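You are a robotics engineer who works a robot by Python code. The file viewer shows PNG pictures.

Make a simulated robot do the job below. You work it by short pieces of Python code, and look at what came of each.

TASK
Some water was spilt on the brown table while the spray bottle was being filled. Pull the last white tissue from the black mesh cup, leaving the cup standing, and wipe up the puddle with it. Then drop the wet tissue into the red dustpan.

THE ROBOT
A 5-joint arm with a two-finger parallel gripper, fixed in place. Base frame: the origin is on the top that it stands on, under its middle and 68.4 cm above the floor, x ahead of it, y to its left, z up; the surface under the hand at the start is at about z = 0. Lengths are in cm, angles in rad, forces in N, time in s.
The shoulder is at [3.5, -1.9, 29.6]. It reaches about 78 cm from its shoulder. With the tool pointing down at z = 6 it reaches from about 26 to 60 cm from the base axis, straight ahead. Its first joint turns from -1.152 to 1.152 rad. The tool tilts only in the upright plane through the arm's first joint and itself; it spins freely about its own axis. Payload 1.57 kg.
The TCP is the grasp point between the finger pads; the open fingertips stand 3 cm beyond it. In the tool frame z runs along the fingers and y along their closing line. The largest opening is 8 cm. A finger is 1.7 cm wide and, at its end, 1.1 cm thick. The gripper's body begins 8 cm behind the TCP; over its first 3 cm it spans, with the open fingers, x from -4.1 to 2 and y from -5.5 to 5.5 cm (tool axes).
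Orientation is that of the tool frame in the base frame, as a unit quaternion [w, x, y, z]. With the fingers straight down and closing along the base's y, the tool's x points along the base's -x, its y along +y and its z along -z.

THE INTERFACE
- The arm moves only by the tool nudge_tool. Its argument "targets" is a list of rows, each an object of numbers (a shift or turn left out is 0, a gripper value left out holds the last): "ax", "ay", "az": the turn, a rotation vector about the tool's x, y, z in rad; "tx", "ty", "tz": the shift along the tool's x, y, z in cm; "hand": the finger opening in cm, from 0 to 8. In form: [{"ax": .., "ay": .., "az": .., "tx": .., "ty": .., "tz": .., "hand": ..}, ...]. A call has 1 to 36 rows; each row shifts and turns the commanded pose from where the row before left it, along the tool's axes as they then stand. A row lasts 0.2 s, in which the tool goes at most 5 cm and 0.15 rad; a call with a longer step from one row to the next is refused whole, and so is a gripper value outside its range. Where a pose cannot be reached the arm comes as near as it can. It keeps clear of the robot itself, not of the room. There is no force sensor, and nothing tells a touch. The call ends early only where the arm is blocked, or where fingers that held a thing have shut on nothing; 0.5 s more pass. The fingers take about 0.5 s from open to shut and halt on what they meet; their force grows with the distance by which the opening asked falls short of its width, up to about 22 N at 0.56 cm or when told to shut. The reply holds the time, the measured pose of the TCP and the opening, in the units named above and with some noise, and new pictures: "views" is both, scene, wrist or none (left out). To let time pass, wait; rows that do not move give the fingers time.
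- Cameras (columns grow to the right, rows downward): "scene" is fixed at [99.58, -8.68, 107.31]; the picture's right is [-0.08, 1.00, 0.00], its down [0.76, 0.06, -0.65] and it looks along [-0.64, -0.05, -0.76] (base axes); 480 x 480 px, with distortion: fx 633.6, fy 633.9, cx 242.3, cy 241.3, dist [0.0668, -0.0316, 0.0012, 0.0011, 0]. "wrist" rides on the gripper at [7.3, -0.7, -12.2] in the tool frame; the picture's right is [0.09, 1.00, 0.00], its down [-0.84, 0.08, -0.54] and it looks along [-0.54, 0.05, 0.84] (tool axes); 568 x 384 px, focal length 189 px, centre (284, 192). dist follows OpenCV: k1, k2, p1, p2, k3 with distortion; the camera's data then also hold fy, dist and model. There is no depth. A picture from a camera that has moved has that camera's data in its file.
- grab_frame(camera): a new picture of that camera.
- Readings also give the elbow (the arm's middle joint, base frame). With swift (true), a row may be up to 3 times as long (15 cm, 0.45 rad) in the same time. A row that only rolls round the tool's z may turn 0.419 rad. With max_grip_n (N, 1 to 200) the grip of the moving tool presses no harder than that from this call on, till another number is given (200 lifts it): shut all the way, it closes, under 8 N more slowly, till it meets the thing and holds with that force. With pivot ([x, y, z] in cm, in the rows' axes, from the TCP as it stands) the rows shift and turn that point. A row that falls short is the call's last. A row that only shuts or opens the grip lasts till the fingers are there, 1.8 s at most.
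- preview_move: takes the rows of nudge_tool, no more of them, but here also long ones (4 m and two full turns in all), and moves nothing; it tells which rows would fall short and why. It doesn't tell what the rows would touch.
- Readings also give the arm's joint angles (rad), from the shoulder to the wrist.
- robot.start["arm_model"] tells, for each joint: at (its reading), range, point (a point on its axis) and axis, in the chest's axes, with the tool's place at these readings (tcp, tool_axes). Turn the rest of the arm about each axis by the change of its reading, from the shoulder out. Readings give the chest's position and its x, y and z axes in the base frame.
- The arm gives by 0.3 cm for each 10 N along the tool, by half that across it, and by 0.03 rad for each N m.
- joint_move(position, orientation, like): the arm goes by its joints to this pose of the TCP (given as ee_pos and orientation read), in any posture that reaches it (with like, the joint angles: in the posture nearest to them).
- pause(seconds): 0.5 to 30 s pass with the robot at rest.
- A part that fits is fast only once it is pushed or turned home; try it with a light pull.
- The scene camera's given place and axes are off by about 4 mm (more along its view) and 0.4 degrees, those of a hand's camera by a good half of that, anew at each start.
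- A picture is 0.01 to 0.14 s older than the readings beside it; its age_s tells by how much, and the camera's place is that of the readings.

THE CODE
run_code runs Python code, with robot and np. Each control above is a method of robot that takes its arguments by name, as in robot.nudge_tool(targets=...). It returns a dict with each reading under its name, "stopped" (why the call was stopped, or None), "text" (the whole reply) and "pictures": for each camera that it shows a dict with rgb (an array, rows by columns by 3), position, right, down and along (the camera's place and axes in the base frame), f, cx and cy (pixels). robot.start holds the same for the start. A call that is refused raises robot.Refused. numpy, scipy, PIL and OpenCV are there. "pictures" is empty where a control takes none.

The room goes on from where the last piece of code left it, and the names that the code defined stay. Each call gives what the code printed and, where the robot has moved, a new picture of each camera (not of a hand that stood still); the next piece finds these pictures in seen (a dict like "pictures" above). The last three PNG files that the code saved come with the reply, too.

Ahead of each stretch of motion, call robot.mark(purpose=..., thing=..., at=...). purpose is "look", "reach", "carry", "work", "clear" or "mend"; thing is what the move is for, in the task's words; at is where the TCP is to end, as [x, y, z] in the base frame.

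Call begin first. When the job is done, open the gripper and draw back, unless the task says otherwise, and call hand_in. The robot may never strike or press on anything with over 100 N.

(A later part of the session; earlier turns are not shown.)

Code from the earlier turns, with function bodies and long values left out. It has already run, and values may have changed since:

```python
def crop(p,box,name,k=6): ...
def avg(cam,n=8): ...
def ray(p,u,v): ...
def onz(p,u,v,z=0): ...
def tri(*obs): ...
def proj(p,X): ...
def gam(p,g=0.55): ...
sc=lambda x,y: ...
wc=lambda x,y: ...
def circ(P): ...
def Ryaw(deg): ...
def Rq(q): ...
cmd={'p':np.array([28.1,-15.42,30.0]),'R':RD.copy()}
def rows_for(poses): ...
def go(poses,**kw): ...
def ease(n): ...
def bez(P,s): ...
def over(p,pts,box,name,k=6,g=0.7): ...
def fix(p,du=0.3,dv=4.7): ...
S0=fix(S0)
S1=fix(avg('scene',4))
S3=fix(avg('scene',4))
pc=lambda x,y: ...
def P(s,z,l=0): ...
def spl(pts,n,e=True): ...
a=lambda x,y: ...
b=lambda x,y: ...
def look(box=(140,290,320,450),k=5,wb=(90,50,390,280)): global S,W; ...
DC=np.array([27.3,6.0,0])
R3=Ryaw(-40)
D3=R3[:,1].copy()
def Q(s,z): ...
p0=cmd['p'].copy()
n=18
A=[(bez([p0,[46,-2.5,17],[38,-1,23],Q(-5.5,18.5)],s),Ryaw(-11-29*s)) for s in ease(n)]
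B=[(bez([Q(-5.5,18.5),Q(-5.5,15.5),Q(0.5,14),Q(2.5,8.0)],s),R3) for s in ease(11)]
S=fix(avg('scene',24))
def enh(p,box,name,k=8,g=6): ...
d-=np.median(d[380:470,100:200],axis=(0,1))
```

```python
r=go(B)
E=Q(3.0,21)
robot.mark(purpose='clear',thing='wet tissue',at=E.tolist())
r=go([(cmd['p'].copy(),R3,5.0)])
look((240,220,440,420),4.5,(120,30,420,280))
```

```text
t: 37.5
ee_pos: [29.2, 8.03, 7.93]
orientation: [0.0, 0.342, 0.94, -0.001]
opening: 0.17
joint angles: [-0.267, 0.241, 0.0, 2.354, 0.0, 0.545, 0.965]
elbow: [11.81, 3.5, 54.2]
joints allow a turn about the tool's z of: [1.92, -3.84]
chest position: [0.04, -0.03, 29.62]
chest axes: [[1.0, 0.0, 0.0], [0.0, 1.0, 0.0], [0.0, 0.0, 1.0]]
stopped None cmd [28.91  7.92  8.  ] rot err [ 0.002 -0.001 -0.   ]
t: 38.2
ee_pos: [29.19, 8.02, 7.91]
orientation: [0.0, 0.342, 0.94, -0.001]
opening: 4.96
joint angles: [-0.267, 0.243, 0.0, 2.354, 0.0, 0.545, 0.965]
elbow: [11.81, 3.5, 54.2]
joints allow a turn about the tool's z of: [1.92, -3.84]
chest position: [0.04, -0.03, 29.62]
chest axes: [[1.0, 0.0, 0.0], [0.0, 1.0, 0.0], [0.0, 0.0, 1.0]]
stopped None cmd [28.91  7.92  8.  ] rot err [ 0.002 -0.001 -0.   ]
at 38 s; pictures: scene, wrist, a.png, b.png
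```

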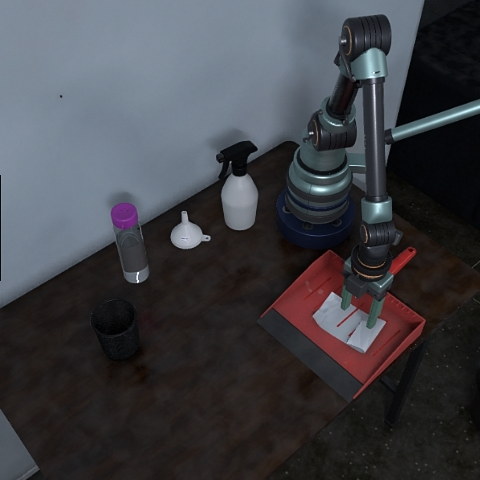

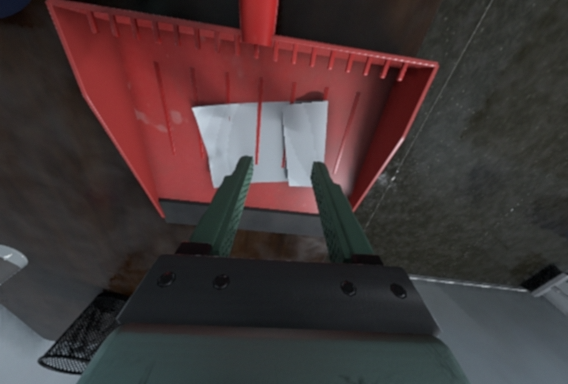

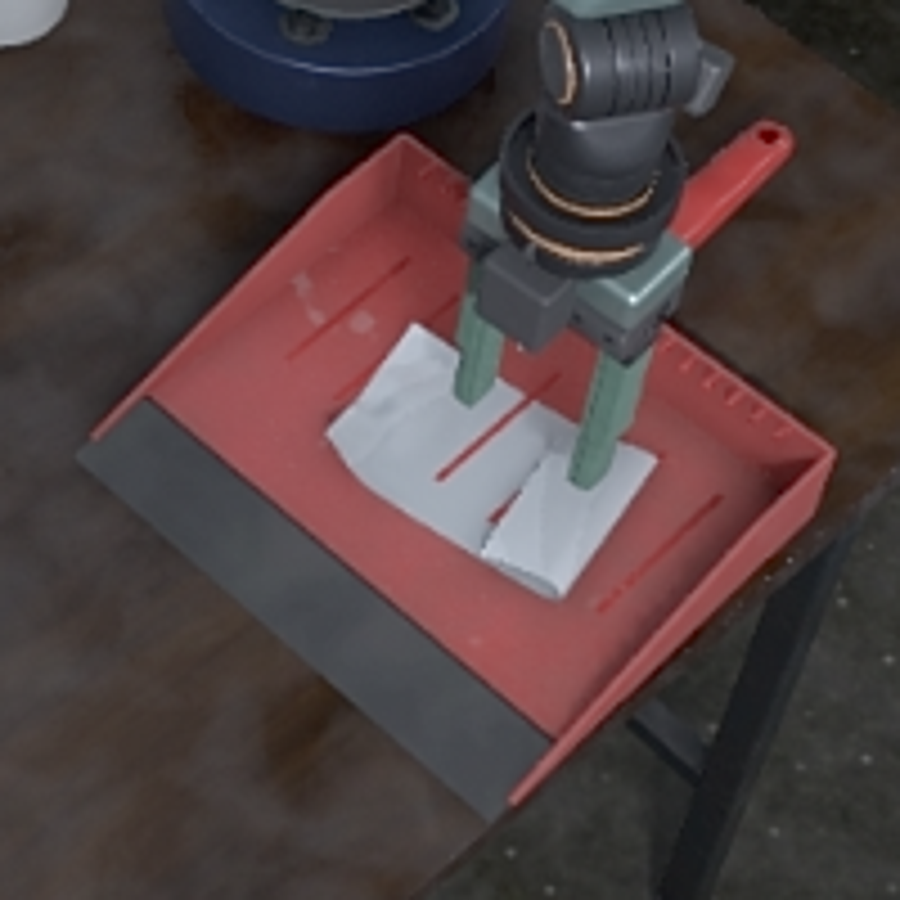

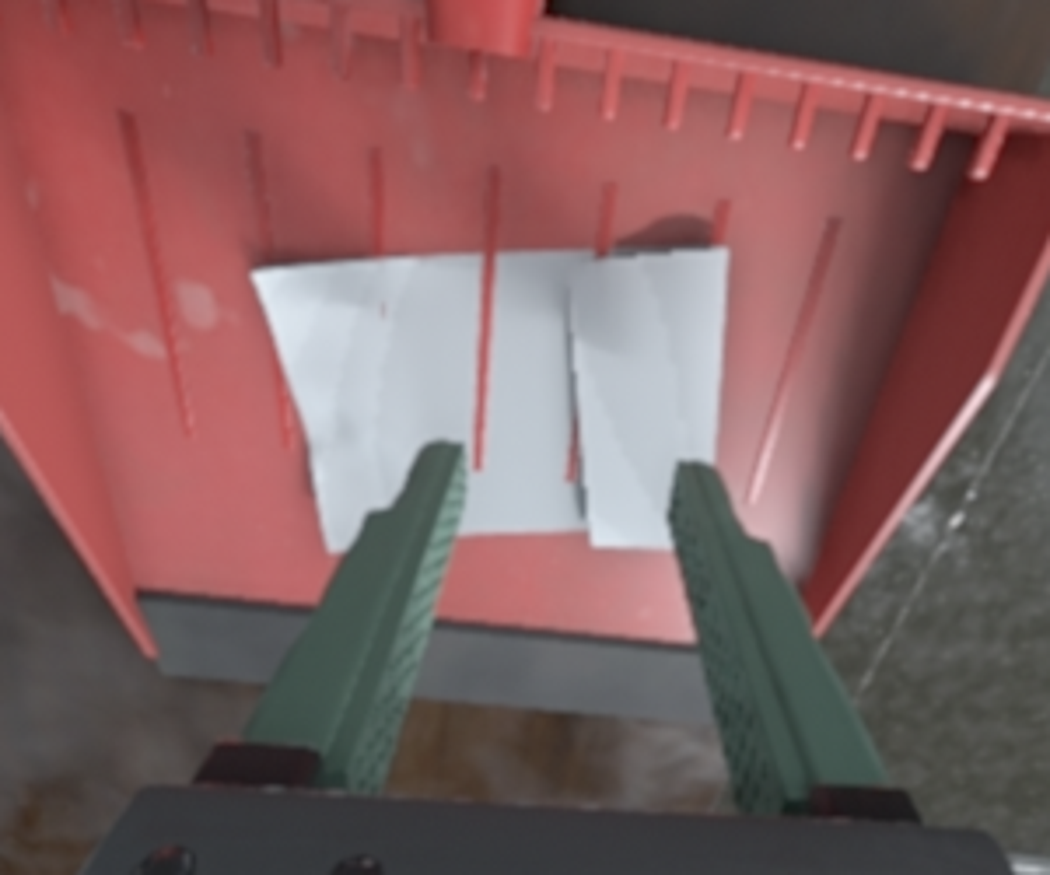

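```python
p0=cmd['p'].copy(); E=Q(2.5,23)
robot.mark(purpose='clear',thing='wet tissue',at=E.tolist())
r=go([(p0+(E-p0)*s,R3,min(8.0,5+3*s)) for s in ease(8)])
look((0,0,480,480),2,(120,30,420,280))
d=np.abs(np.asarray(S['rgb'])-np.asarray(S1['rgb']))
crop(np.clip(4*d,0,255),(0,0,480,480),'d.png',2)
```

```text
t: 40.2
ee_pos: [29.2, 7.98, 23.08]
orientation: [0.002, 0.341, 0.94, 0.001]
opening: 7.86
joint angles: [-0.265, -0.176, 0.0, 2.192, 0.0, 1.122, 0.963]
elbow: [1.8, 0.67, 55.52]
joints allow a turn about the tool's z of: [1.92, -3.84]
chest position: [0.04, -0.03, 29.62]
chest axes: [[1.0, 0.0, 0.0], [0.0, 1.0, 0.0], [0.0, 0.0, 1.0]]
stopped None cmd [28.91  7.92 23.  ] rot err [-0.003 -0.003 -0.002]
at 40 s; pictures: scene, wrist, a.png, b.png, d.png
```

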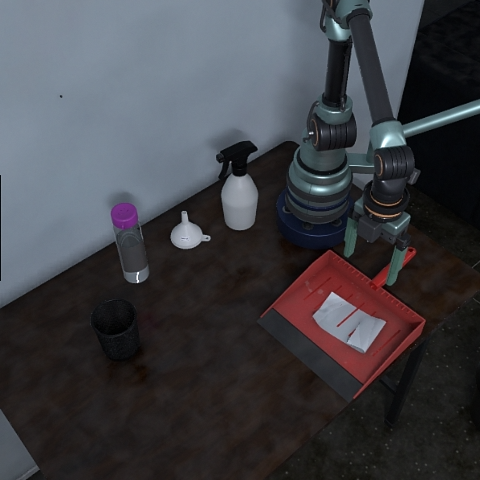

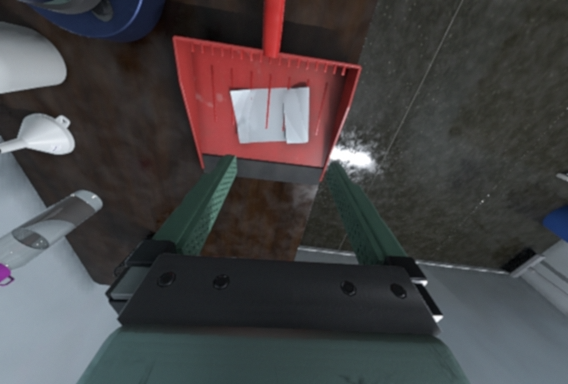

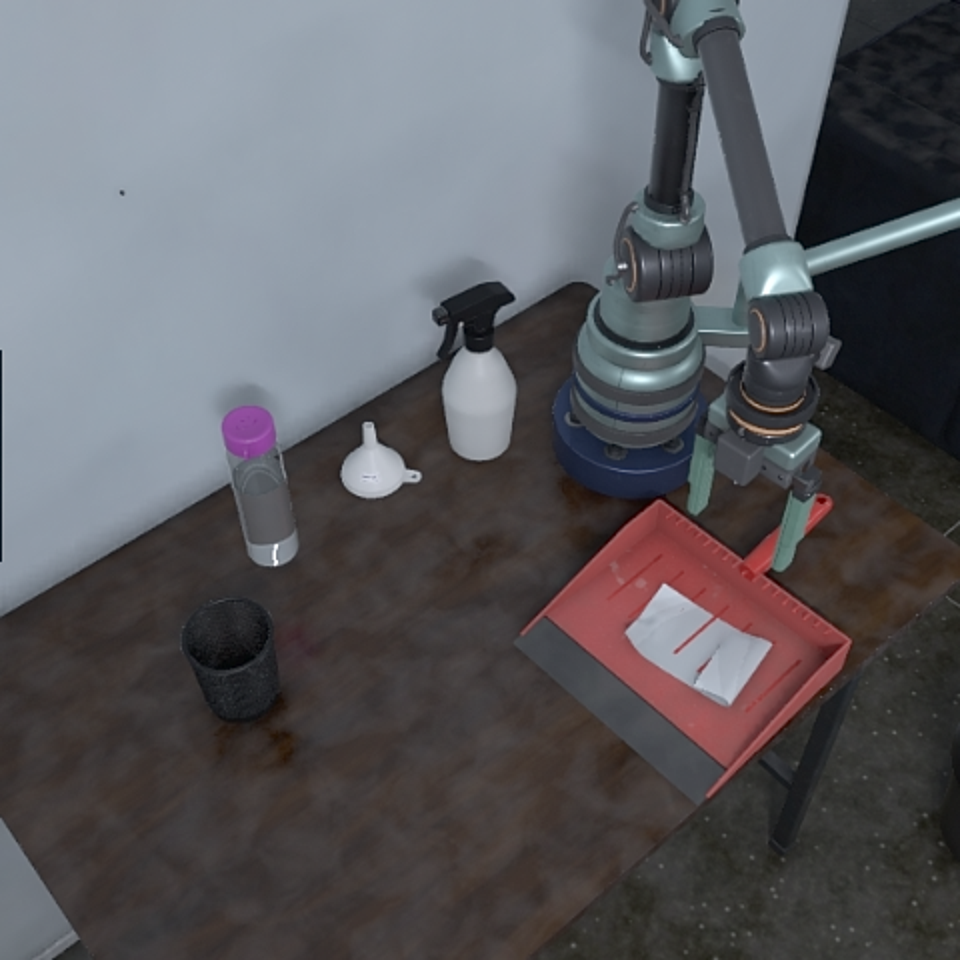

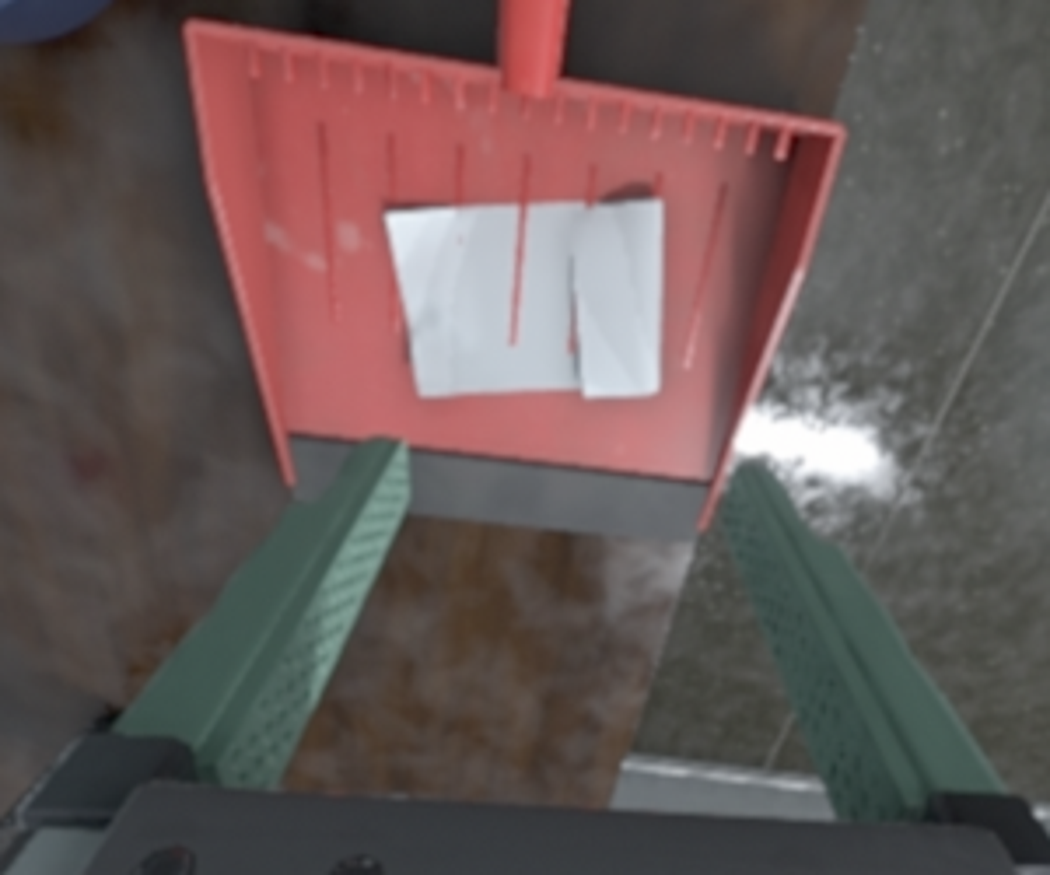

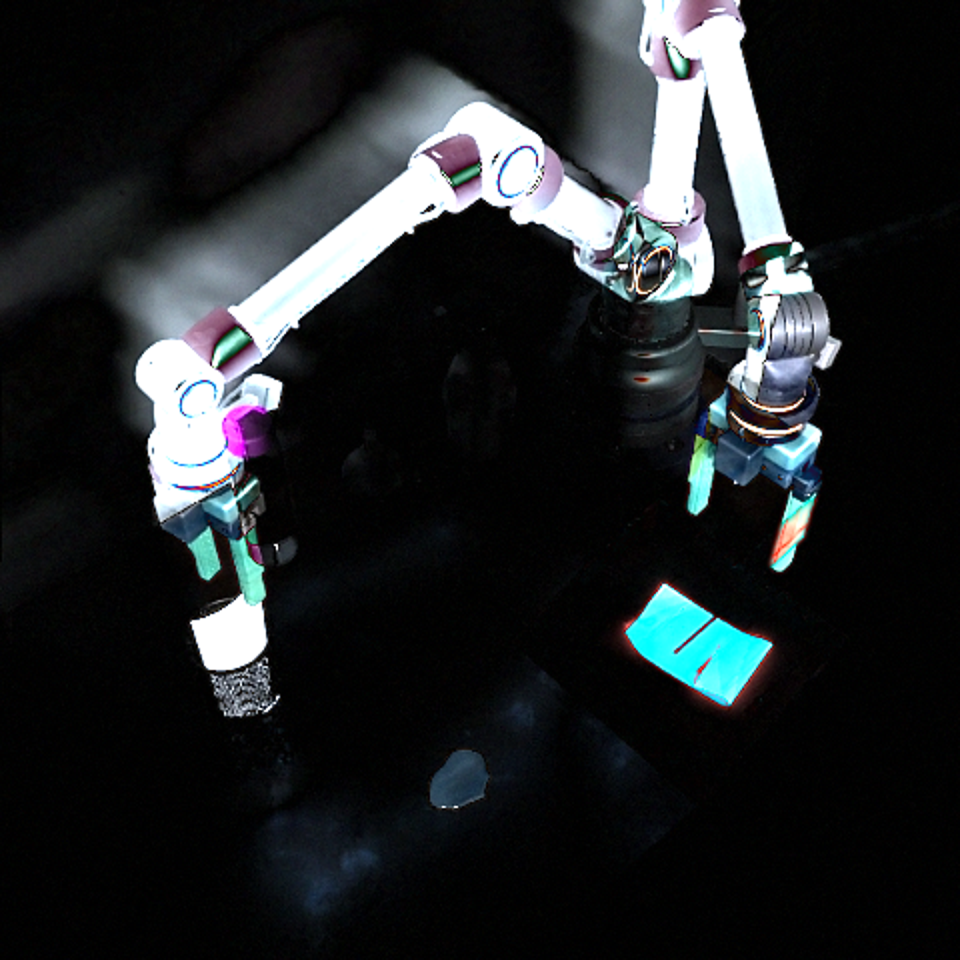

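Request:
hand_in()

```text
Handed in.
```

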